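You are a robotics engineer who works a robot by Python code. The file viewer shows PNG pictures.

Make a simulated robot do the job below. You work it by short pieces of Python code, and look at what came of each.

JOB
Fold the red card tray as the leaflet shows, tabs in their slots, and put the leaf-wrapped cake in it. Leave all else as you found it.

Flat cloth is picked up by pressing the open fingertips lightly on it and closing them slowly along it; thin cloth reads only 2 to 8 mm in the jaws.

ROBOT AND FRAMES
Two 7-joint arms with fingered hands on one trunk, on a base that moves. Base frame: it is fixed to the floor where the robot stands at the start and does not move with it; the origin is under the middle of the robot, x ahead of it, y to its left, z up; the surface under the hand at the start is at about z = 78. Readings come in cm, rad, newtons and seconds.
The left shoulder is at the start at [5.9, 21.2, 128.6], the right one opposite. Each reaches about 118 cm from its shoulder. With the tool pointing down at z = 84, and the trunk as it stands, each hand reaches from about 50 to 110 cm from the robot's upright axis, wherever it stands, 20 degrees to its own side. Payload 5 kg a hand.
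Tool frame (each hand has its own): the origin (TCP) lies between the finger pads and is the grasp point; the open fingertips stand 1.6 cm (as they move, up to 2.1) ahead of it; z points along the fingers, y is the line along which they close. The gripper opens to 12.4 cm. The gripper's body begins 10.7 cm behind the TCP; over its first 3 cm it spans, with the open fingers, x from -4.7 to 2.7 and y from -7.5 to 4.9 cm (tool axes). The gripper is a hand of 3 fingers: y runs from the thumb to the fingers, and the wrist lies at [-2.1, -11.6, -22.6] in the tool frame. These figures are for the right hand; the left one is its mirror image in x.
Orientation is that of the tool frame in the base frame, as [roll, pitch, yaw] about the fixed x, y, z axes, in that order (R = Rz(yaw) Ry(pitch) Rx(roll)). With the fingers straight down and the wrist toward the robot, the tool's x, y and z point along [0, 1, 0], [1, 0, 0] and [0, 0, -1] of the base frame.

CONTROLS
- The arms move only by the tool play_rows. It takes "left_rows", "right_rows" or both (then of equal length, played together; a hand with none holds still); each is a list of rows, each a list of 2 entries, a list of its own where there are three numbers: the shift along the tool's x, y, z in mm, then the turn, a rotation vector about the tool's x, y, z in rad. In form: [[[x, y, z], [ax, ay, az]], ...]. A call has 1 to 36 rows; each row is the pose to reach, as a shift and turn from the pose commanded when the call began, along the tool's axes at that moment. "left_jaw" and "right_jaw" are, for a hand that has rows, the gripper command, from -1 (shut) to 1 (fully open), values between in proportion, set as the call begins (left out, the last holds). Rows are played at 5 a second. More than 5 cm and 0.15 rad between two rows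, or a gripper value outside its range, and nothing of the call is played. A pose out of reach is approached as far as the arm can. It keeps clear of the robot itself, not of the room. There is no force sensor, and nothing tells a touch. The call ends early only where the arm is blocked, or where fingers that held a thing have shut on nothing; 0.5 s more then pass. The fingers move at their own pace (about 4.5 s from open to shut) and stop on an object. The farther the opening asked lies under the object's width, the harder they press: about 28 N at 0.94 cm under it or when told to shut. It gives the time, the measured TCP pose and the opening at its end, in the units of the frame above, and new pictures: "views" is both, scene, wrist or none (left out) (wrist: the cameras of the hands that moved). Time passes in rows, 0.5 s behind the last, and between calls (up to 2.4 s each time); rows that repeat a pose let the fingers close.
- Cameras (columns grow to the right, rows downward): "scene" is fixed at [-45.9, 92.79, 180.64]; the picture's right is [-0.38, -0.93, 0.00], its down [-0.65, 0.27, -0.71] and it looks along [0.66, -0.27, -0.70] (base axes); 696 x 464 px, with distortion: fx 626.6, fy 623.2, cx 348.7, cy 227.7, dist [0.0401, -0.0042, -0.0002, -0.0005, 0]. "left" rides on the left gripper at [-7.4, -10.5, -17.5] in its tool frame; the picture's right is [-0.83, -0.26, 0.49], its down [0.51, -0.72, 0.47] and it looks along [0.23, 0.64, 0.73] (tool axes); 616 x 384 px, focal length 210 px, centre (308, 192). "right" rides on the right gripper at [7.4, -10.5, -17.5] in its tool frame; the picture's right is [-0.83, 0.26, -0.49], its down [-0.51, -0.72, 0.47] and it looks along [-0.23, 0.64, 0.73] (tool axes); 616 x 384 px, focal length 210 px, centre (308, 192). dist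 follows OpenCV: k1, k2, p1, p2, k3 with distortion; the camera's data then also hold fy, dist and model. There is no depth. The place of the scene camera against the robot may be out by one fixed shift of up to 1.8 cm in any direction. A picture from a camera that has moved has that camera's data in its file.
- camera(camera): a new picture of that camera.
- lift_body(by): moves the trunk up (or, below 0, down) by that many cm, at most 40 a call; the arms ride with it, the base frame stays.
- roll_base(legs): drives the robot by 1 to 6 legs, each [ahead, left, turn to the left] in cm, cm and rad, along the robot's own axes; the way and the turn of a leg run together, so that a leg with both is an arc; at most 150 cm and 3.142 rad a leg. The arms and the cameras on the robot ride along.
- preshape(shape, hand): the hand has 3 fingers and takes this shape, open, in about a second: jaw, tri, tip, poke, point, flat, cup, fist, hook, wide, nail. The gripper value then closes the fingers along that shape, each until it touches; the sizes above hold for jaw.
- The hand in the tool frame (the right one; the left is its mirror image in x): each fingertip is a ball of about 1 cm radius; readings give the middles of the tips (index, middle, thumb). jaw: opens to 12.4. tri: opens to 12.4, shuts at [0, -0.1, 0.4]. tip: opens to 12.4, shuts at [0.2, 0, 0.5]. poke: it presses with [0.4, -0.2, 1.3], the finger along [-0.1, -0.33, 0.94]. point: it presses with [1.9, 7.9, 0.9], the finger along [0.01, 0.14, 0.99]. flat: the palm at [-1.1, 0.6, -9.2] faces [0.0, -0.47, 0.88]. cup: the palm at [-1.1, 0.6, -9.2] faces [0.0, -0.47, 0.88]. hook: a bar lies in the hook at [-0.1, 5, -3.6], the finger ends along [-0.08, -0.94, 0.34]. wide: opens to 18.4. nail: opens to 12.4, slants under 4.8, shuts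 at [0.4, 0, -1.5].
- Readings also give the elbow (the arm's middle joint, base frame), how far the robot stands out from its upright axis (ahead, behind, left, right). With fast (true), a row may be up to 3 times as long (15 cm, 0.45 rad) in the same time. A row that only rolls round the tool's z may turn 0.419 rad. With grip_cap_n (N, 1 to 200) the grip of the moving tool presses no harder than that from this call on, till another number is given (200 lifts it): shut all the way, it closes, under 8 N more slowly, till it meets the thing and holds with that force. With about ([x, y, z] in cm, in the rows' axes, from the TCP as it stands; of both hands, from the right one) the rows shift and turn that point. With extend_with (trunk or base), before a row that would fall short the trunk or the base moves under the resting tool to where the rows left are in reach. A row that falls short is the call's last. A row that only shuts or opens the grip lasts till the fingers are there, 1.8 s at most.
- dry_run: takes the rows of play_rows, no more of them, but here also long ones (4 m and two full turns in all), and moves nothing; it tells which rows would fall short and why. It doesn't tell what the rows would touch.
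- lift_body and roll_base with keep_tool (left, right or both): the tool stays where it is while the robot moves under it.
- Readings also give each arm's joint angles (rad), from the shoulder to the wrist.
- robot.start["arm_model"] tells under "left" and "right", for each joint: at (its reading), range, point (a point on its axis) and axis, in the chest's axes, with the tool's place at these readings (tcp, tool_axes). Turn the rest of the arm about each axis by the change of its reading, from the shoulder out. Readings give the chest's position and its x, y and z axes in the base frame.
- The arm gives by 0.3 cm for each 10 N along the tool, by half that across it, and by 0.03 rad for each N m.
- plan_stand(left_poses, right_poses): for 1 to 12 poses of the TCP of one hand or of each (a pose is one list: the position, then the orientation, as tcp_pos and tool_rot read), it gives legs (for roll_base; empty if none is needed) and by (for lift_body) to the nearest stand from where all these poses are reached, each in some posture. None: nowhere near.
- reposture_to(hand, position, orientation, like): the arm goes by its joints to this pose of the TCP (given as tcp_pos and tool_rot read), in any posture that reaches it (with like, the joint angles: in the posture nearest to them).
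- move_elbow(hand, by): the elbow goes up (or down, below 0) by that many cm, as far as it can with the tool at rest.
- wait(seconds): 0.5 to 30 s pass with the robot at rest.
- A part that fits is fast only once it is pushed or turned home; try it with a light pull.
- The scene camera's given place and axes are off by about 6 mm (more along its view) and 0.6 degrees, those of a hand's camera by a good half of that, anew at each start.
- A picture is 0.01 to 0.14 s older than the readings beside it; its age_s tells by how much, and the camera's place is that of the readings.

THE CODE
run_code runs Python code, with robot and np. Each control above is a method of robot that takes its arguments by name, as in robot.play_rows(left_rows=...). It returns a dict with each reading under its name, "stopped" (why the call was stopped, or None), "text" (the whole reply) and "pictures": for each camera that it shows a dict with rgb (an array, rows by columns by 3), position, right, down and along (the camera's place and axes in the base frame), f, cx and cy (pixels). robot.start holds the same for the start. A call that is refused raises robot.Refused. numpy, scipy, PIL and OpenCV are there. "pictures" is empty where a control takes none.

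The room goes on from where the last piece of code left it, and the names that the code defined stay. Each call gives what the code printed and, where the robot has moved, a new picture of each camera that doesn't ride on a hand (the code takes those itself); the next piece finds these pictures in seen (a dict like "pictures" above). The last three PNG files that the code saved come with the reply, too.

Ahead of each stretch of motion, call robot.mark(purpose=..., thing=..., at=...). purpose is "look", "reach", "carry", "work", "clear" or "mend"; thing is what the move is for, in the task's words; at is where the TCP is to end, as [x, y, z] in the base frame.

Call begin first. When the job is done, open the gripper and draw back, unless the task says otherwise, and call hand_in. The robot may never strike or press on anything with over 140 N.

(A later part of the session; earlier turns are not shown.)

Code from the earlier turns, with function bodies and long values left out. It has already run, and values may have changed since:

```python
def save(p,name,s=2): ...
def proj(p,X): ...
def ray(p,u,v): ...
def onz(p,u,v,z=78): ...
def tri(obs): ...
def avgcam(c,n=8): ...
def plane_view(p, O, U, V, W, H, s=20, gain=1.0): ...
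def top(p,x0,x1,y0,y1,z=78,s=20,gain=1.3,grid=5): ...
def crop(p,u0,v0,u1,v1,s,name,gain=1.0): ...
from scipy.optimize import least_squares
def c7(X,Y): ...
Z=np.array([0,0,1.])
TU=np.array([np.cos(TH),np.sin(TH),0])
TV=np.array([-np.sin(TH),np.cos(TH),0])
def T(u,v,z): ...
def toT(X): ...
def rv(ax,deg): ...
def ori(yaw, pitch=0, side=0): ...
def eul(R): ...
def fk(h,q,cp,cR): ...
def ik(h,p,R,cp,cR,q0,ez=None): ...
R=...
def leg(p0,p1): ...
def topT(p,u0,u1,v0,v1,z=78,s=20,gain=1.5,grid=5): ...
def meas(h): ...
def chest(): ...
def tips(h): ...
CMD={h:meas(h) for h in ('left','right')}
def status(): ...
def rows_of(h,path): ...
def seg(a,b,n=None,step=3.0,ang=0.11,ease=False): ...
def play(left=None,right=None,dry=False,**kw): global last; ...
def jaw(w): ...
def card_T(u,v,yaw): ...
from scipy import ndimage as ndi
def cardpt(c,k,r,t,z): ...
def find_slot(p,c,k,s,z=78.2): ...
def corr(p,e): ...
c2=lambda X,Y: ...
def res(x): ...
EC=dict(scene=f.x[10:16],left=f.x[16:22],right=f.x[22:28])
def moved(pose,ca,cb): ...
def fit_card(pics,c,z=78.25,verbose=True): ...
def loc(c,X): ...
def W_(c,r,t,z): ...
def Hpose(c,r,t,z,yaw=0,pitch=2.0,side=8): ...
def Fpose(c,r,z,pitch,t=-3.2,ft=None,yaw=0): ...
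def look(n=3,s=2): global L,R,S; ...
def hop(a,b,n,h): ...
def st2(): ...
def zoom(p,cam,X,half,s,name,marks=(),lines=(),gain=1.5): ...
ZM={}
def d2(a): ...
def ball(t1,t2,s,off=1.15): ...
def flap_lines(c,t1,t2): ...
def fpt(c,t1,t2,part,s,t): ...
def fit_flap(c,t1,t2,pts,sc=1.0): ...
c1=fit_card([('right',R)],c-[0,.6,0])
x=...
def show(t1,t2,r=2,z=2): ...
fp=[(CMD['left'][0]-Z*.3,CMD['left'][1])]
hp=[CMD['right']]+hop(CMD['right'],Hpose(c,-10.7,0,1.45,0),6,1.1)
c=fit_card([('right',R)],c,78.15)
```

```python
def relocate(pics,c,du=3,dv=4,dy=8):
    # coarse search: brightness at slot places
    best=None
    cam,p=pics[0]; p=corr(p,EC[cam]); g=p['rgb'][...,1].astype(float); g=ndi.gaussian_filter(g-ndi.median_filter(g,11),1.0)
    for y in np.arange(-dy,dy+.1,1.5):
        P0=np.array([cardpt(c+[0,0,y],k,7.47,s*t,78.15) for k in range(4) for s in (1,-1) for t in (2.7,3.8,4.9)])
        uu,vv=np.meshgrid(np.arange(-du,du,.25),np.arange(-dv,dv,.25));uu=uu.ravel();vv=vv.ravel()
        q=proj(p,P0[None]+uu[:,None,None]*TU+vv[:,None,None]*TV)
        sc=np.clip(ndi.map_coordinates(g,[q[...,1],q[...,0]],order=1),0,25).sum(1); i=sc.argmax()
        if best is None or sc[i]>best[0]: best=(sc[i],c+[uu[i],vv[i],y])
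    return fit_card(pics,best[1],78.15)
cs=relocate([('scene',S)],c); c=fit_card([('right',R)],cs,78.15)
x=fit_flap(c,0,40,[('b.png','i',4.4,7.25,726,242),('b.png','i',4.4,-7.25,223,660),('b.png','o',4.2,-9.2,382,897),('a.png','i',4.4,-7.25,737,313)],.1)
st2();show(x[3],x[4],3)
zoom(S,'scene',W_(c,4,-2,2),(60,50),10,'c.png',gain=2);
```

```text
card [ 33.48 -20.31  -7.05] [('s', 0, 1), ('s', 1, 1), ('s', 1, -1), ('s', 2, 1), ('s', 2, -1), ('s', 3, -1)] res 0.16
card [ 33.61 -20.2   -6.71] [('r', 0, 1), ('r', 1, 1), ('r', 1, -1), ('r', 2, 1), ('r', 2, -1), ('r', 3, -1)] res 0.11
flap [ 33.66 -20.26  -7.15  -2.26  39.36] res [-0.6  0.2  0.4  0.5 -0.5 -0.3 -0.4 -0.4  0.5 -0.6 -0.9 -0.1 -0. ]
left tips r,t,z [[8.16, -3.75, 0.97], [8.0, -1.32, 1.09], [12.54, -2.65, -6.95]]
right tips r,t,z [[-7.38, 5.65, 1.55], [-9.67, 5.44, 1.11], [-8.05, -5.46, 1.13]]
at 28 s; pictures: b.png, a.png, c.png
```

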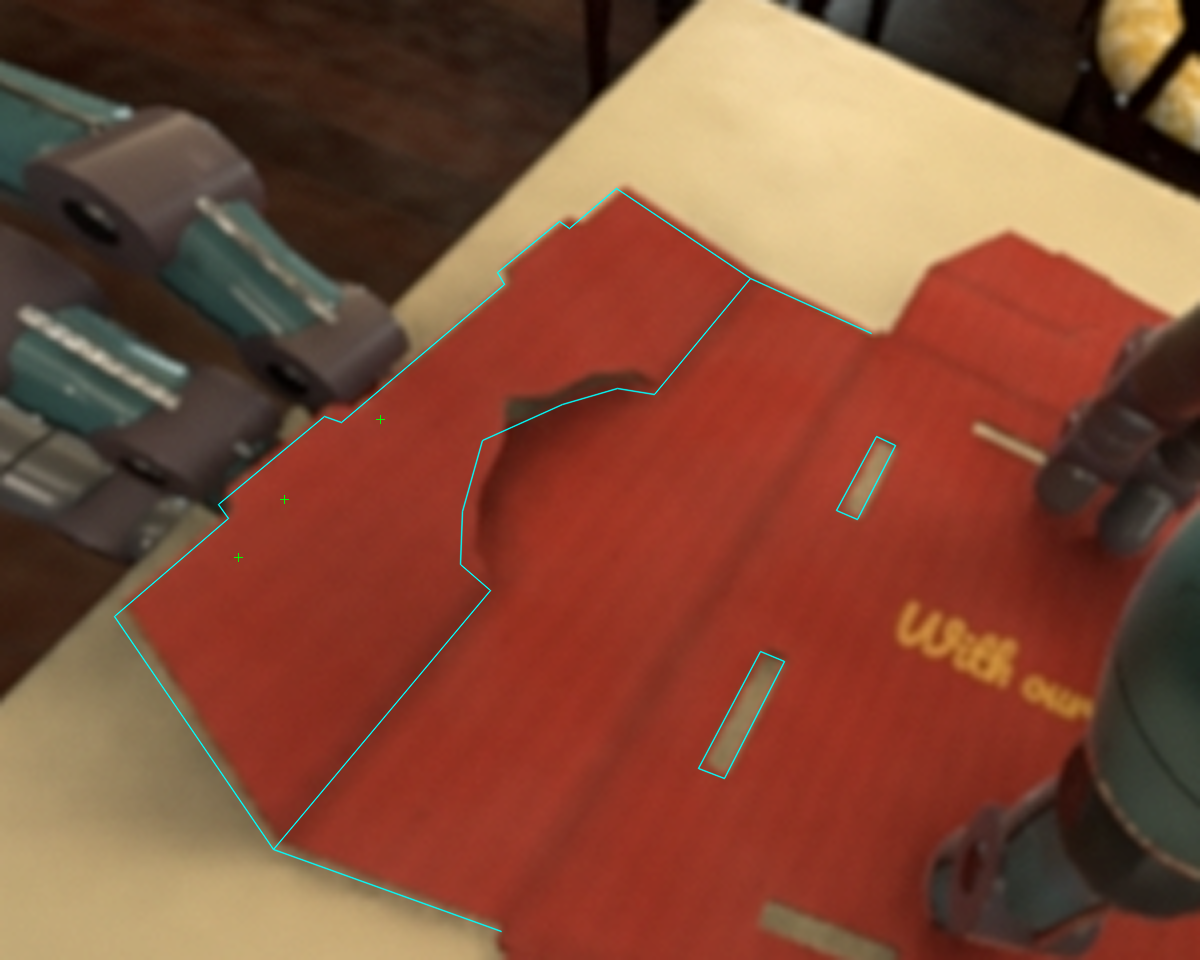

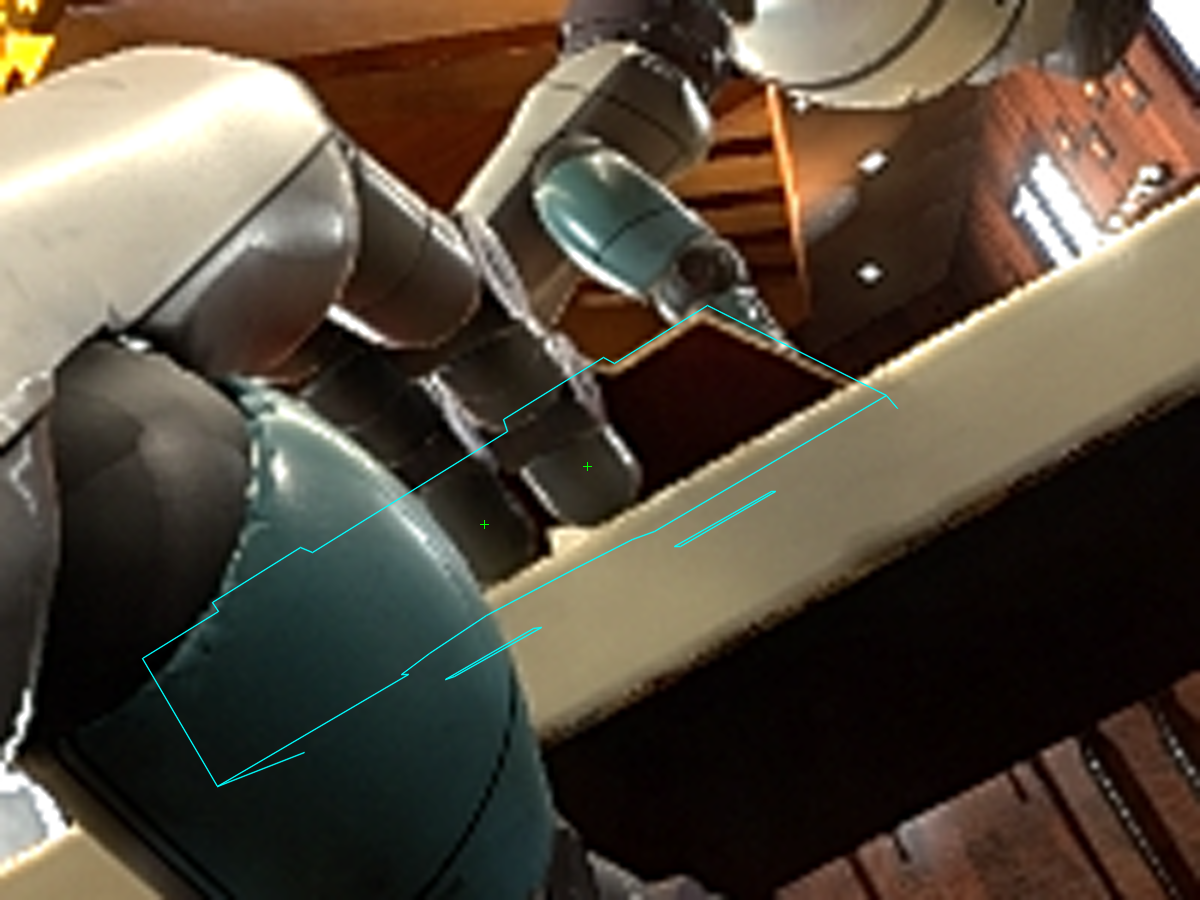

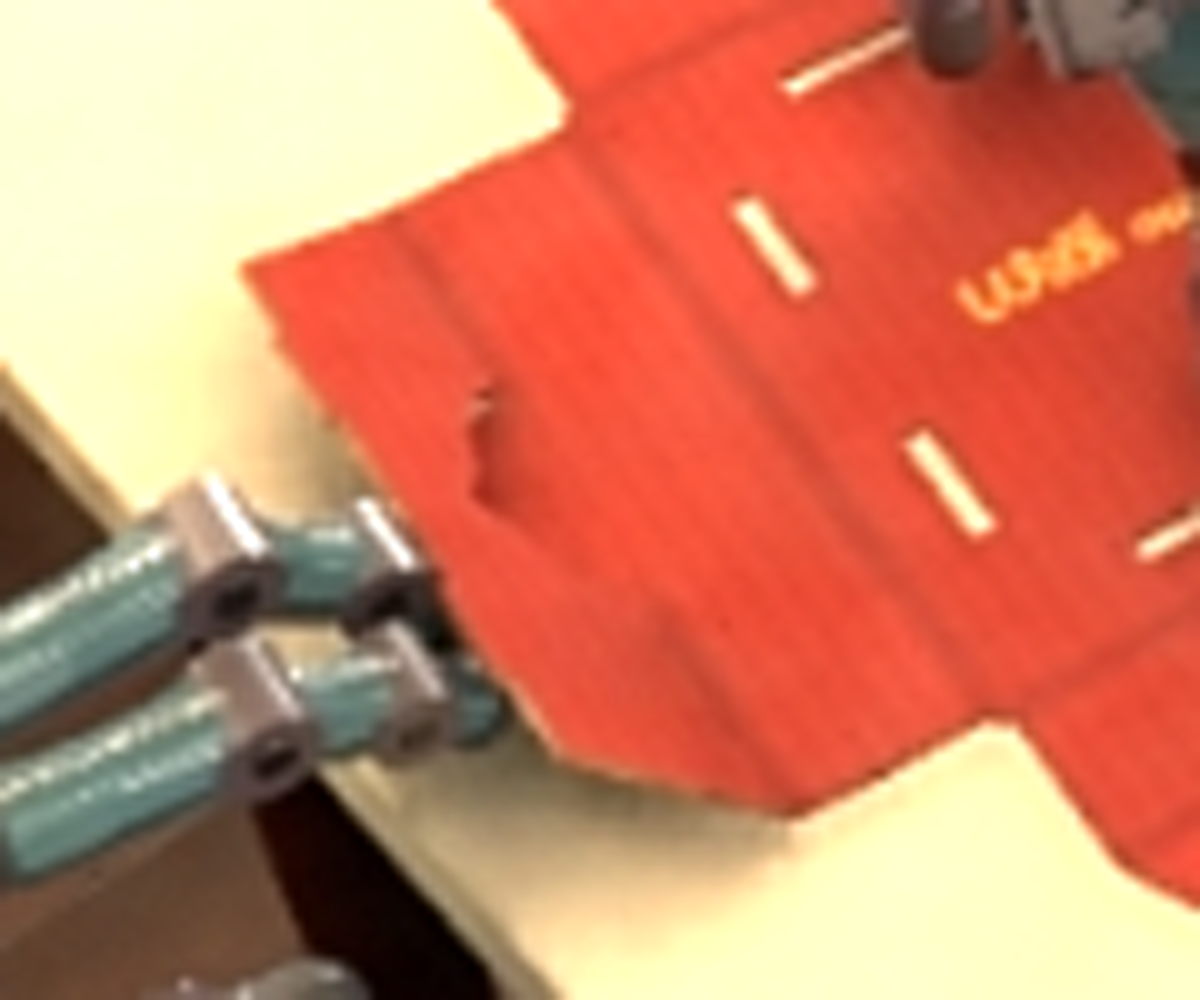

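```python
c=np.array([33.6,-20.25,-6.9])
fp=[Fpose(c,*ball(t1,t2,s),p,t=-3.0) for t1,t2,s,p in [(0,40,4.2,58),(3,52,4.1,52),(8,66,4,46),(15,80,4,40),(24,93,3.95,34),(34,106,3.9,28),(45,118,3.8,24),(55,129,3.7,20)]]
print(play(left=fp,dry=True)['text'])
robot.mark(purpose='work',thing='red card tray, first wall',at=list(fp[-1][0]))
play(left=fp);status();look()
c=fit_card([('right',R)],c,78.15);st2();show(55,129,1,3)
zoom(S,'scene',W_(c,1,-1,3),(60,50),10,'c.png',lines=flap_lines(c,55,129),gain=2);
```

```text
every row is in reach
left fingertips at the last pose, as now bent (base frame): [[33.8, 86.7, 85.3], [36.1, 87.2, 85.3], [32.6, 95.2, 82.3]]
t 29.9 stopped None
left tcp [32.23 -5.2  84.3 ] err [-0.18 -0.04  0.08] rot err [0.1 0.3 0.1] w 7.14
   tips [[30.8, -9.47, 85.35], [33.16, -9.83, 85.36], [32.79, -1.0, 82.41]] [[-0.9, 4.51, 0.51], [1.49, 4.58, 0.54], [0.05, -4.63, 0.34]]
   q [1.168, 0.618, -0.915, 1.508, 1.838, -1.159, -1.203] elbow [ -0.  38. 101.]
right tcp [ 33.86 -18.97  79.92] err [0.16 0.01 0.27] rot err [ 0.1  0.2 -0.3] w 9.1
   tips [[39.47, -18.79, 79.73], [39.19, -21.06, 79.39], [28.35, -18.17, 79.33]] [[0.83, 5.53, 0.5], [-1.48, 5.53, 0.51], [0.03, -5.58, 0.41]]
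   q [1.218, 0.754, -1.237, 1.93, 0.384, -1.227, 1.37] elbow [ -2. -60. 104.]
card [ 33.62 -20.21  -6.66] [('r', 0, 1), ('r', 1, 1), ('r', 1, -1), ('r', 2, 1), ('r', 2, -1), ('r', 3, -1)] res 0.12
left tips r,t,z [[0.84, -4.04, 7.15], [0.75, -1.65, 7.16], [9.49, -3.05, 4.21]]
right tips r,t,z [[-7.41, 5.65, 1.53], [-9.7, 5.63, 1.19], [-8.08, -5.46, 1.13]]
at 30 s; pictures: scene, b.png, a.png, c.png
```

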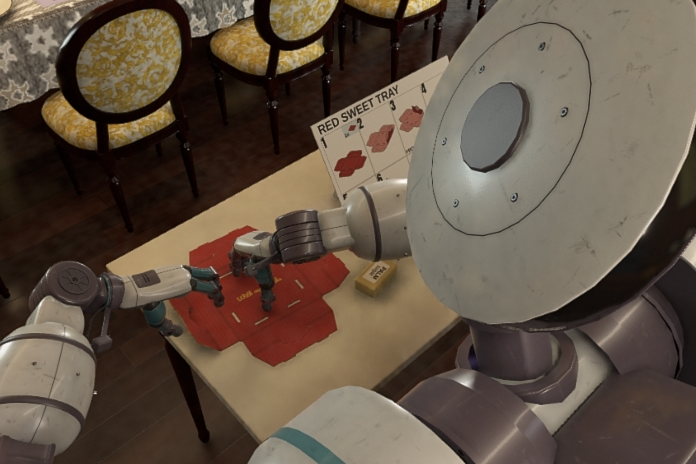

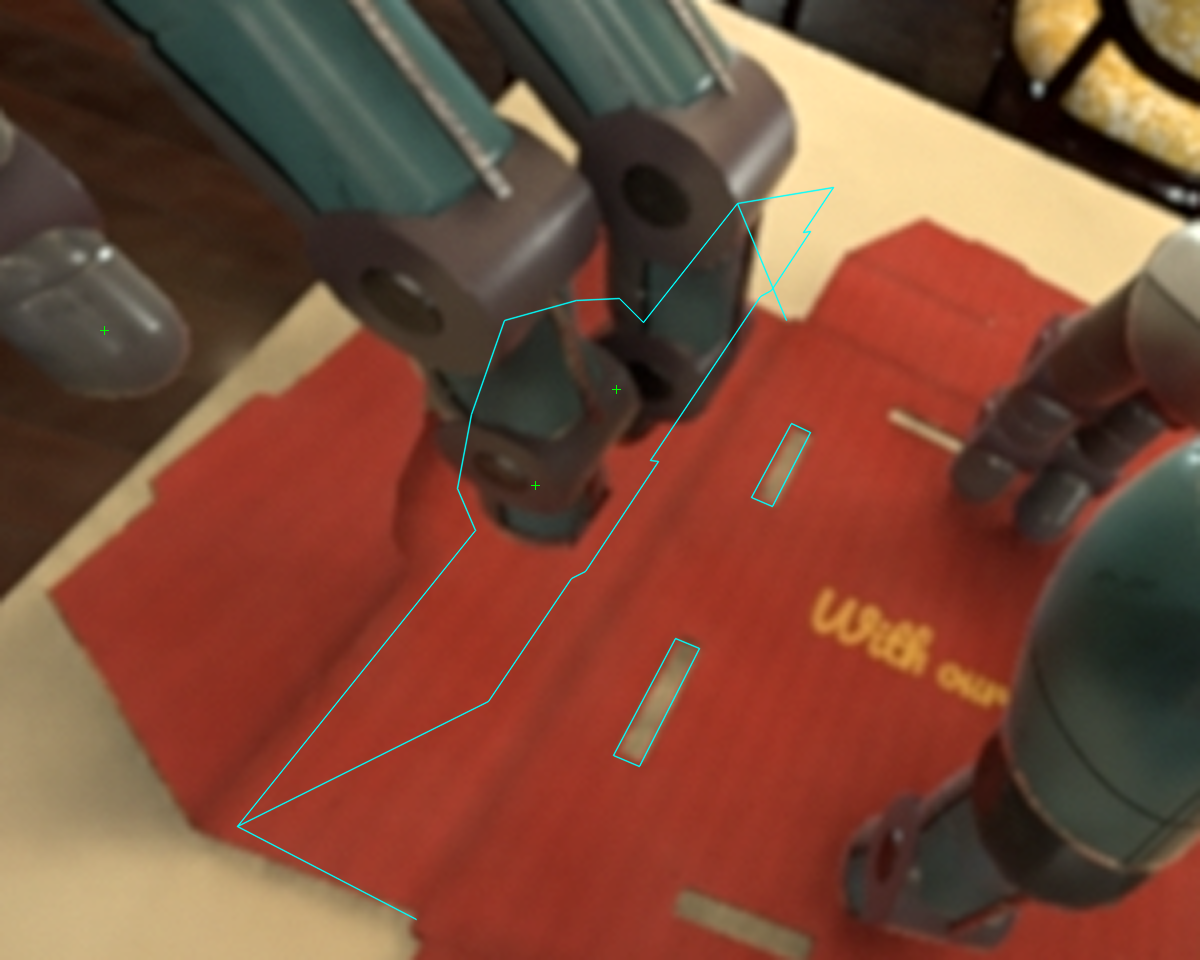

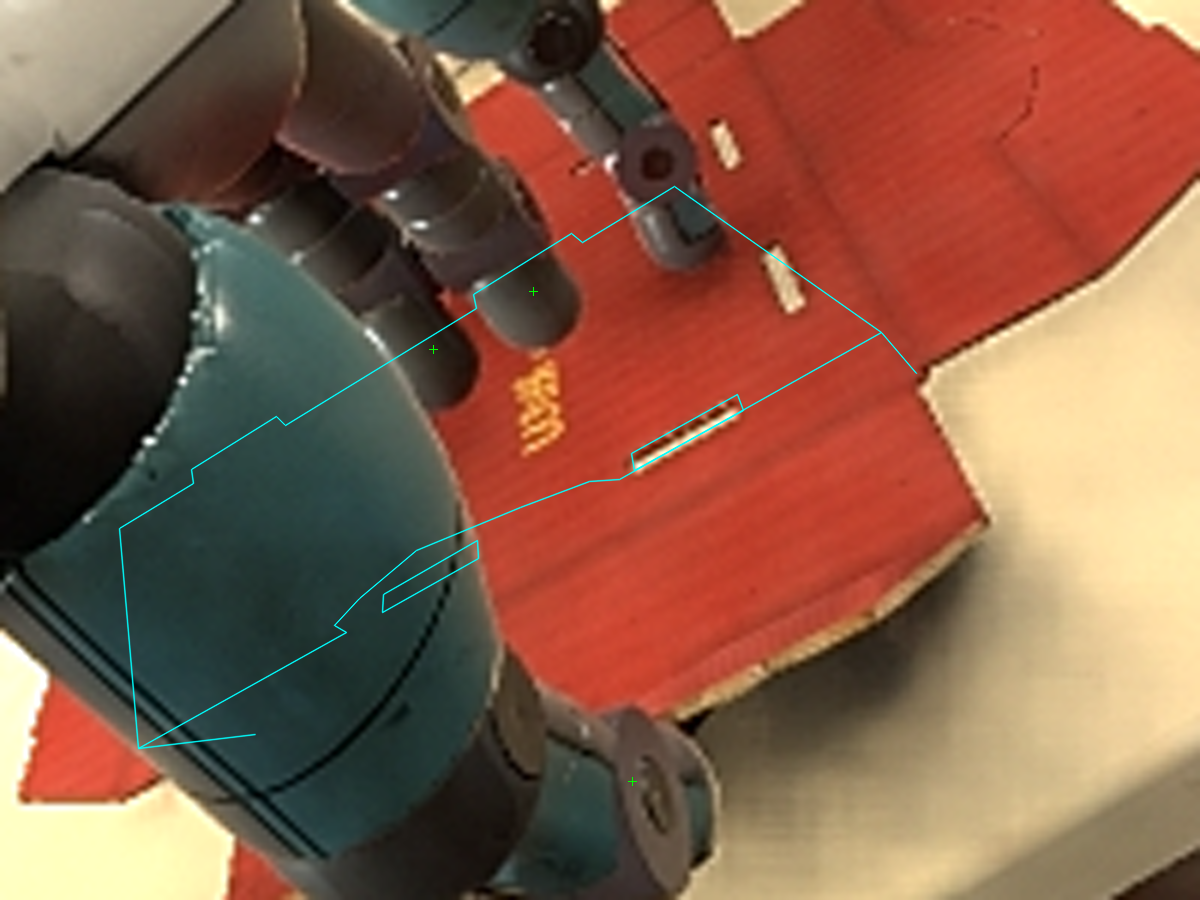

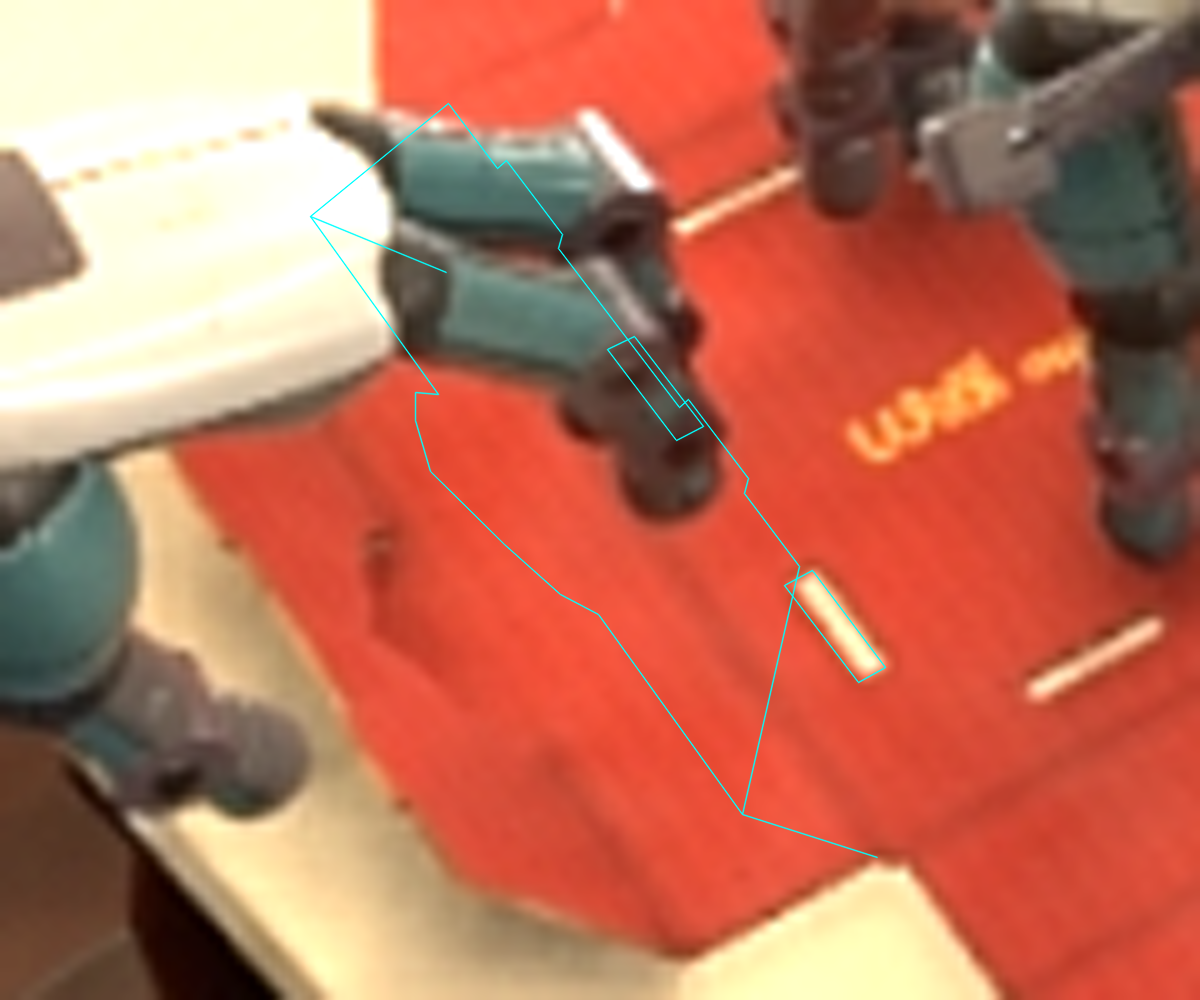

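```python
pts=[(3,6.8,26),(5.5,6.1,32),(8,5.1,38),(9.8,3.8,44),(10.3,2.3,50),(9.8,1.4,55),(8.8,1.3,58),(8.1,1.4,58),(7.7,2.2,56),(7.1,2.9,52),(6.3,3.3,47),(5.4,3.6,41),(4.6,4.1,35)]
fp=[Fpose(c,r,z,p,t=-3.0) for r,z,p in pts]
robot.mark(purpose='mend',thing='red card tray, first wall',at=list(fp[-1][0]))
play(left=fp);status();look()
c=fit_card([('right',R)],c,78.15);st2();show(25,95,2,2)
zoom(S,'scene',W_(c,1,-1,3),(60,50),10,'c.png',lines=flap_lines(c,25,95),gain=2);
```

```text
t 33.6 stopped None
left tcp [32.8  -1.94 80.3 ] err [ 0.07 -0.    0.12] rot err [-0.1  0.   0.1] w 7.08
   tips [[31.45, -5.69, 82.44], [33.8, -6.14, 82.49], [33.27, 1.62, 77.36]] [[-0.89, 4.41, 0.48], [1.49, 4.58, 0.54], [0.05, -4.63, 0.34]]
   q [1.035, 0.585, -0.775, 1.319, 2.084, -1.236, -1.522] elbow [-3. 37. 97.]
right tcp [ 33.76 -18.85  79.92] err [0.05 0.13 0.27] rot err [ 0.1 -0.1 -0.1] w 9.11
   tips [[39.36, -18.7, 79.72], [39.07, -20.97, 79.4], [28.25, -18.03, 79.33]] [[0.83, 5.53, 0.5], [-1.48, 5.53, 0.51], [0.03, -5.58, 0.41]]
   q [1.218, 0.754, -1.237, 1.93, 0.384, -1.232, 1.372] elbow [ -3. -60. 104.]
card [ 33.77 -20.27  -6.91] [('r', 0, 1), ('r', 1, 1), ('r', 1, -1), ('r', 2, 1), ('r', 2, -1), ('r', 3, -1)] res 0.15
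left tips r,t,z [[4.7, -4.06, 4.24], [4.53, -1.68, 4.29], [12.18, -3.13, -0.84]]
right tips r,t,z [[-7.26, 5.36, 1.52], [-9.55, 5.35, 1.2], [-7.94, -5.75, 1.13]]
at 34 s; pictures: scene, b.png, a.png, c.png
```

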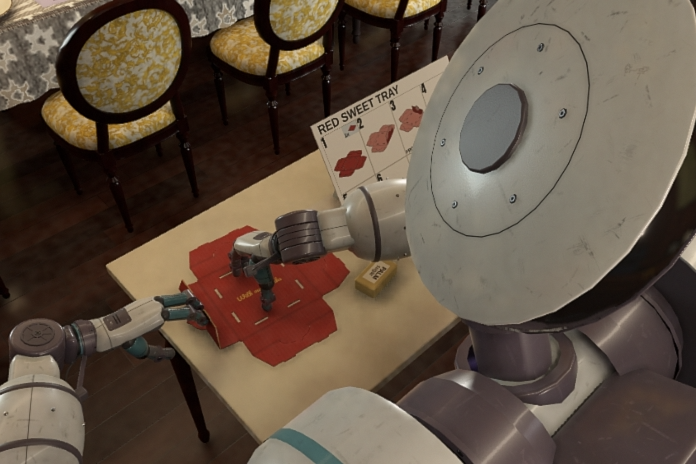

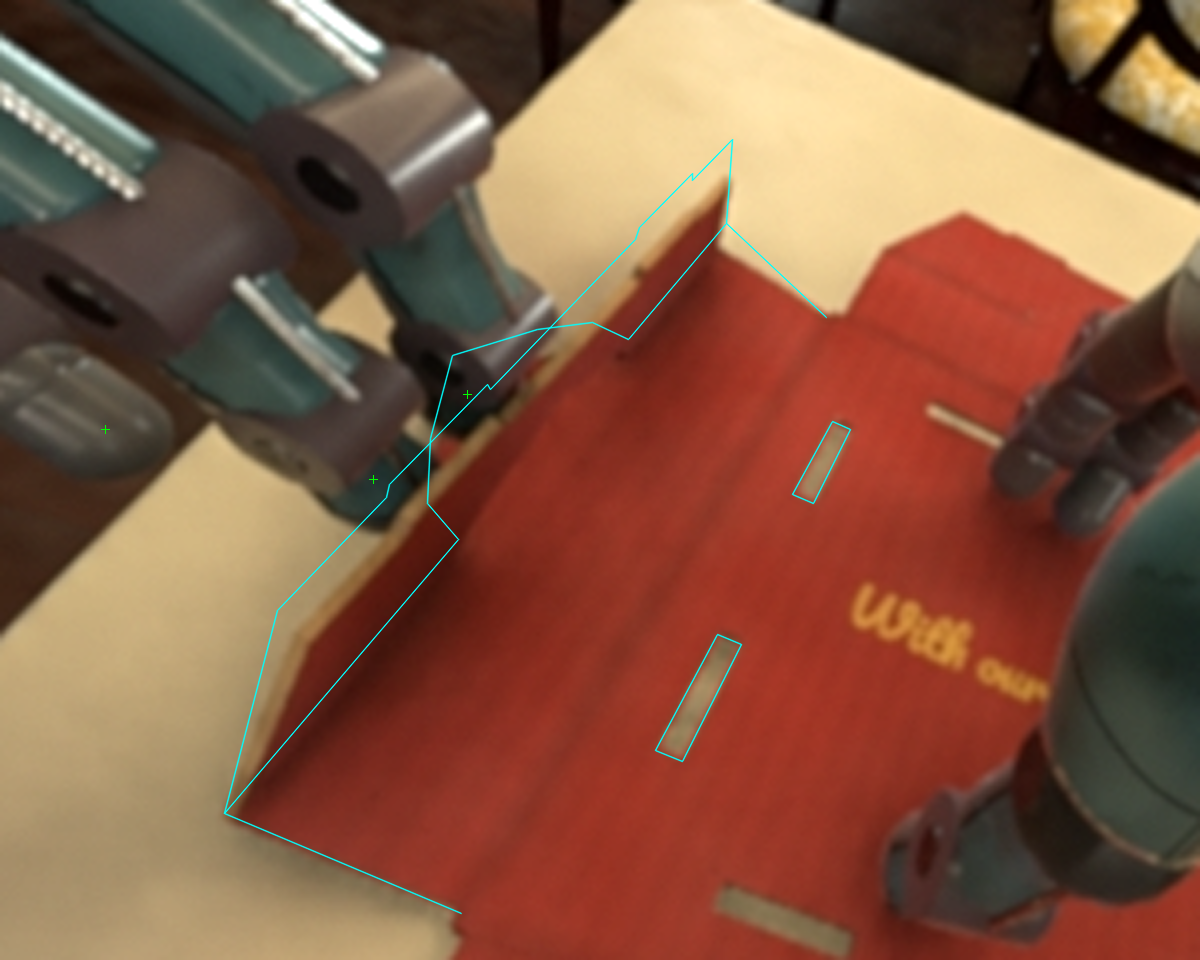

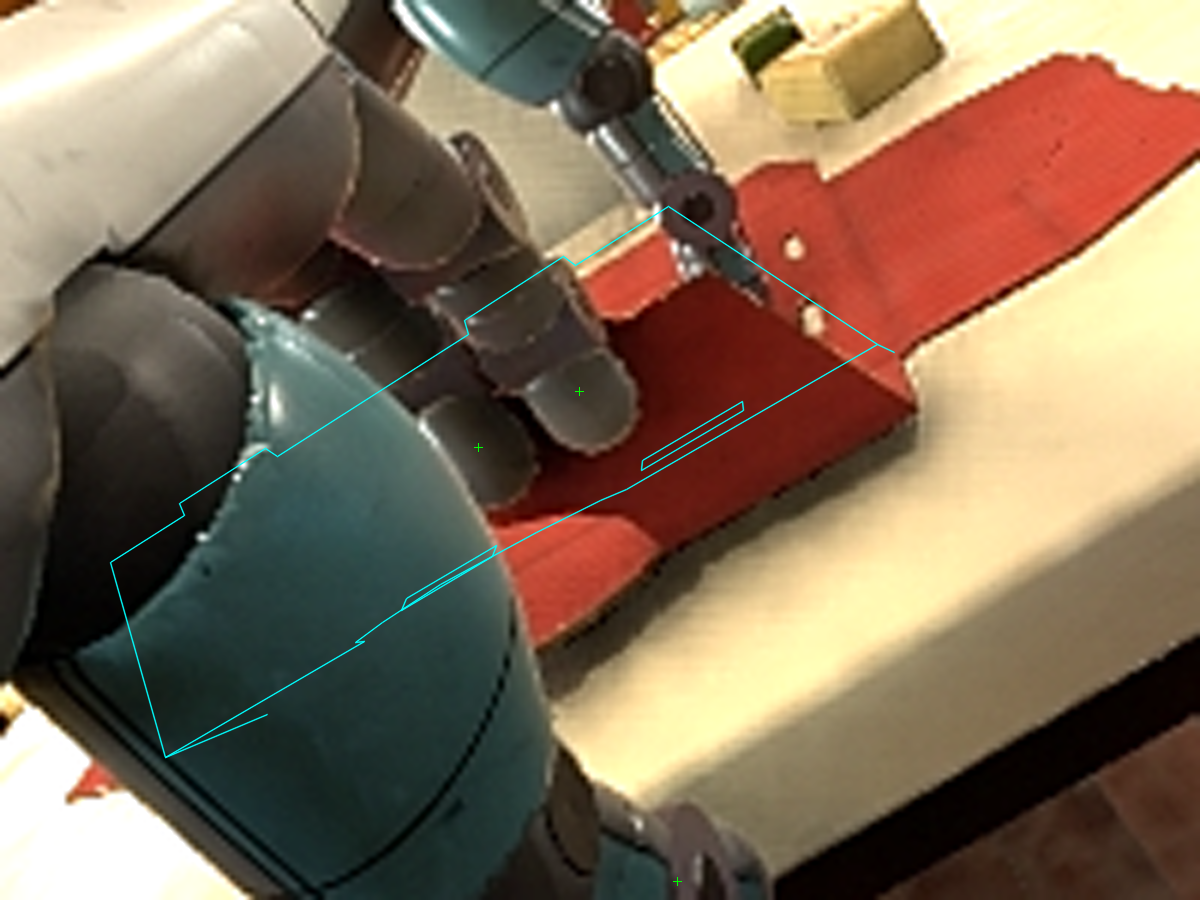

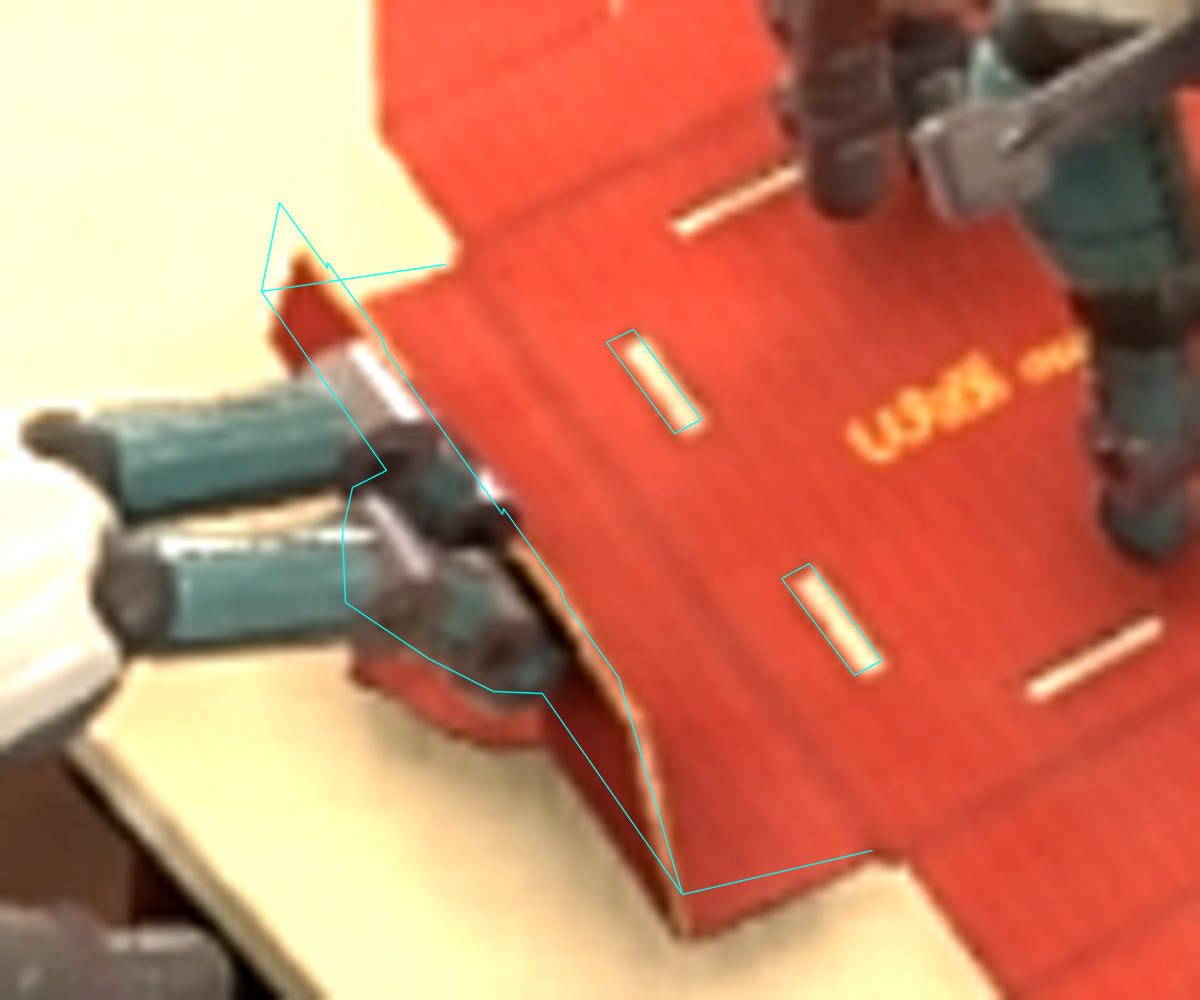

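```python
c=np.array([33.6,-20.25,-6.9])
x=fit_flap(c,10,100,[('b.png','i',4.4,7.25,727,183),('b.png','i',4.4,-7.25,306,642),('b.png','o',4.2,-9.2,236,820),('b.png','o',4.2,9.2,718,246),('a.png','i',4.4,-7.25,712,277),('a.png','o',4.2,-9.2,917,407),('c.png','i',4.4,7.25,304,250),('c.png','i',4.4,-7.25,639,720),('c.png','o',4.2,-9.2,686,942)],.1)
st2()
```

```text
flap [ 33.76 -20.38  -7.29   4.86  99.19] res [ 0.3  0.4 -0.2  1.  -0.6  0.3 -0.7  1.5 -1.2 -1.1 -0.8  0.6 -0.8 -0.6 -1.1  0.1 -1.1 -0.   1.6 -1.3 -0.8 -0.1 -0. ]
left tips r,t,z [[4.7, -3.88, 4.24], [4.53, -1.5, 4.29], [12.18, -2.95, -0.84]]
right tips r,t,z [[-7.27, 5.54, 1.52], [-9.55, 5.52, 1.2], [-7.94, -5.58, 1.13]]
at 34 s; pictures: none, as the robot has not moved
```

```python
pts=[(4.4,4.4,33),(4.1,4.7,31),(3.8,4.9,29)]
fp=[Fpose(c,r,z,p,t=-3.0) for r,z,p in pts]
robot.mark(purpose='work',thing='red card tray, first wall',at=list(fp[-1][0]))
play(left=fp);status();look()
st2()
def show3(t1,t2,r=1,z=3):
    show(t1,t2,r,z);zoom(S,'scene',W_(c,1,-1,3),(60,50),8,'c.png',lines=flap_lines(c,t1,t2),gain=2)
show3(16,109)
```

```text
t 34.7 stopped None
left tcp [32.7  -2.55 81.38] err [-0.02  0.01 -0.03] rot err [-0.2  0.2 -0.1] w 7.09
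   tips [[31.35, -6.39, 83.22], [33.71, -6.8, 83.23], [33.21, 1.29, 78.82]] [[-0.89, 4.36, 0.33], [1.5, 4.48, 0.39], [0.05, -4.63, 0.34]]
   q [1.086, 0.613, -0.84, 1.391, 2.007, -1.189, -1.419] elbow [-2. 38. 99.]
right tcp [ 33.75 -18.82  79.92] err [0.05 0.16 0.27] rot err [ 0.1  0.  -0.2] w 9.14
   tips [[39.36, -18.65, 79.72], [39.03, -21.0, 79.41], [28.24, -18.01, 79.33]] [[0.83, 5.53, 0.5], [-1.56, 5.5, 0.48], [0.03, -5.58, 0.41]]
   q [1.22, 0.754, -1.236, 1.932, 0.386, -1.23, 1.37] elbow [ -3. -60. 104.]
left tips r,t,z [[3.99, -3.9, 5.02], [3.86, -1.51, 5.03], [11.84, -2.98, 0.62]]
right tips r,t,z [[-7.22, 5.52, 1.52], [-9.59, 5.48, 1.21], [-7.92, -5.59, 1.13]]
at 35 s; pictures: scene, b.png, a.png, c.png
```

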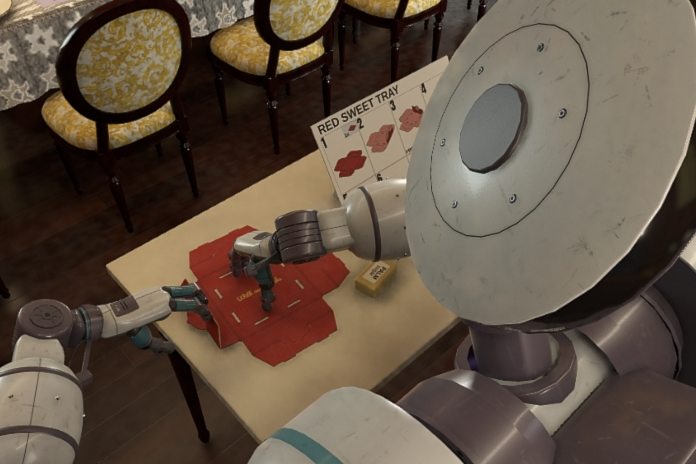

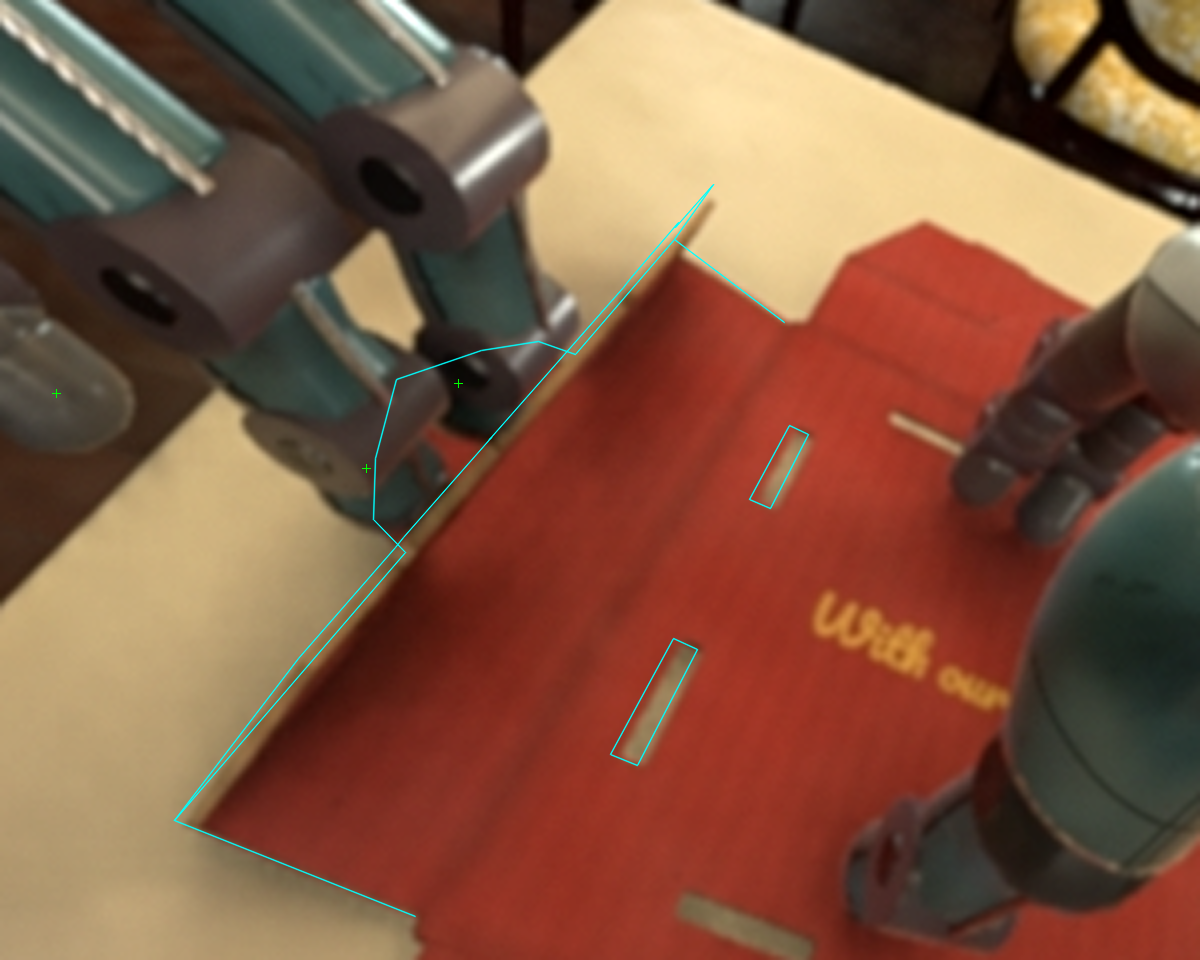

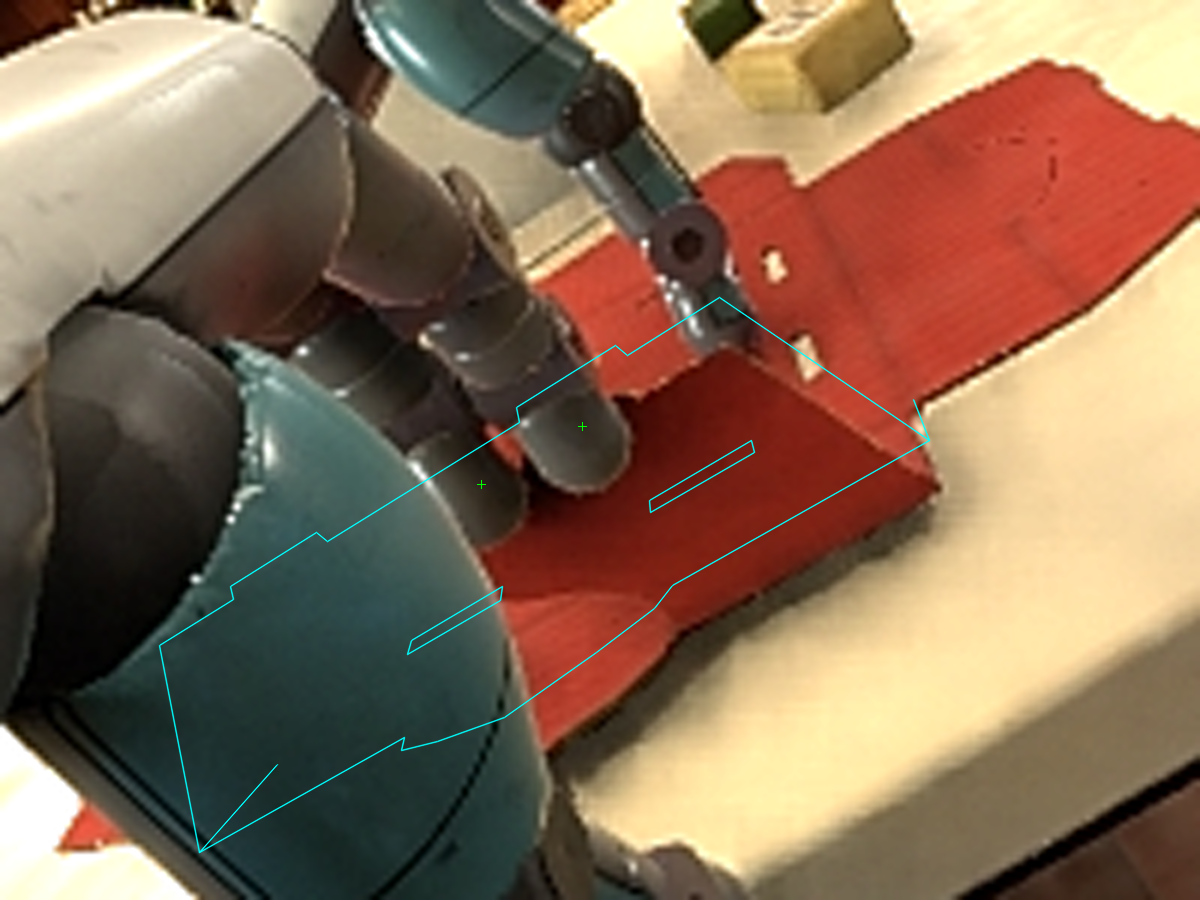

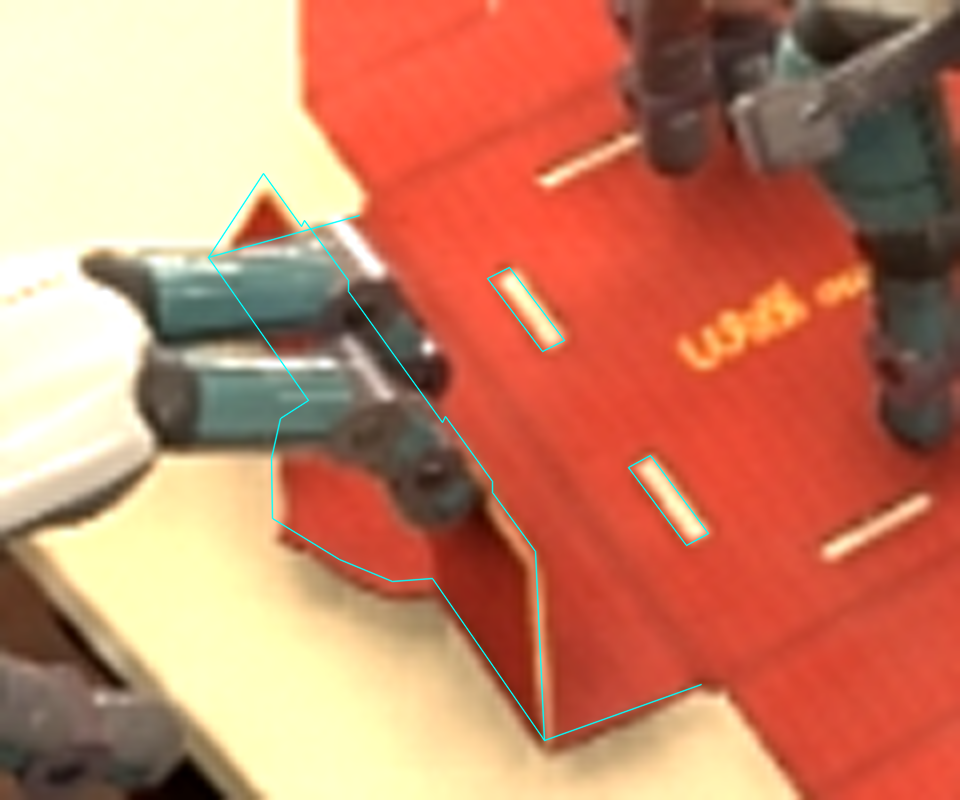

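```python
def Fp(c,r,z,pitch,t=-3.0,yaw=0): return (W_(c,r,t,z),ori(c[2]-90+yaw,pitch))
fp=[Fpose(c,r,z,p,t=-3.0) for r,z,p in [(4.6,5.4,29),(4.8,6.2,28),(3.6,6.3,26),(2.4,5.8,24)]]+[Fp(c,5.75,3.5,22)]
robot.mark(purpose='reach',thing='red card tray, first wall',at=list(fp[-1][0]))
play(left=fp)
play(left=[fp[-1]]*13,left_jaw=-1,grip_cap_n=12);status();look()
st2();show3(0,68,3,2)
```

```text
t 42.2 stopped None
left tcp [32.44 -4.78 81.68] err [-0.01 -0.03 -0.02] rot err [-0.2  0.2 -0.3] w 0.0
   tips [[31.55, -5.3, 81.52], [33.87, -5.56, 81.39], [32.53, -3.73, 80.94]] [[-0.82, 0.52, 0.38], [1.51, 0.46, 0.5], [-0.03, -1.25, 0.29]]
   q [1.133, 0.607, -0.901, 1.459, 1.874, -1.15, -1.281] elbow [ -1.  38. 100.]
right tcp [ 33.75 -18.84  79.91] err [0.05 0.14 0.26] rot err [ 0.2  0.  -0.1] w 9.17
   tips [[39.36, -18.69, 79.7], [39.03, -20.93, 79.31], [28.25, -18.02, 79.33]] [[0.83, 5.53, 0.5], [-1.47, 5.49, 0.57], [0.03, -5.58, 0.41]]
   q [1.22, 0.754, -1.236, 1.932, 0.387, -1.232, 1.37] elbow [ -2. -60. 104.]
left tips r,t,z [[5.09, -3.83, 3.32], [5.12, -1.5, 3.19], [6.77, -3.05, 2.74]]
right tips r,t,z [[-7.26, 5.53, 1.5], [-9.53, 5.47, 1.11], [-7.92, -5.58, 1.13]]
at 42 s; pictures: scene, b.png, a.png, c.png
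```

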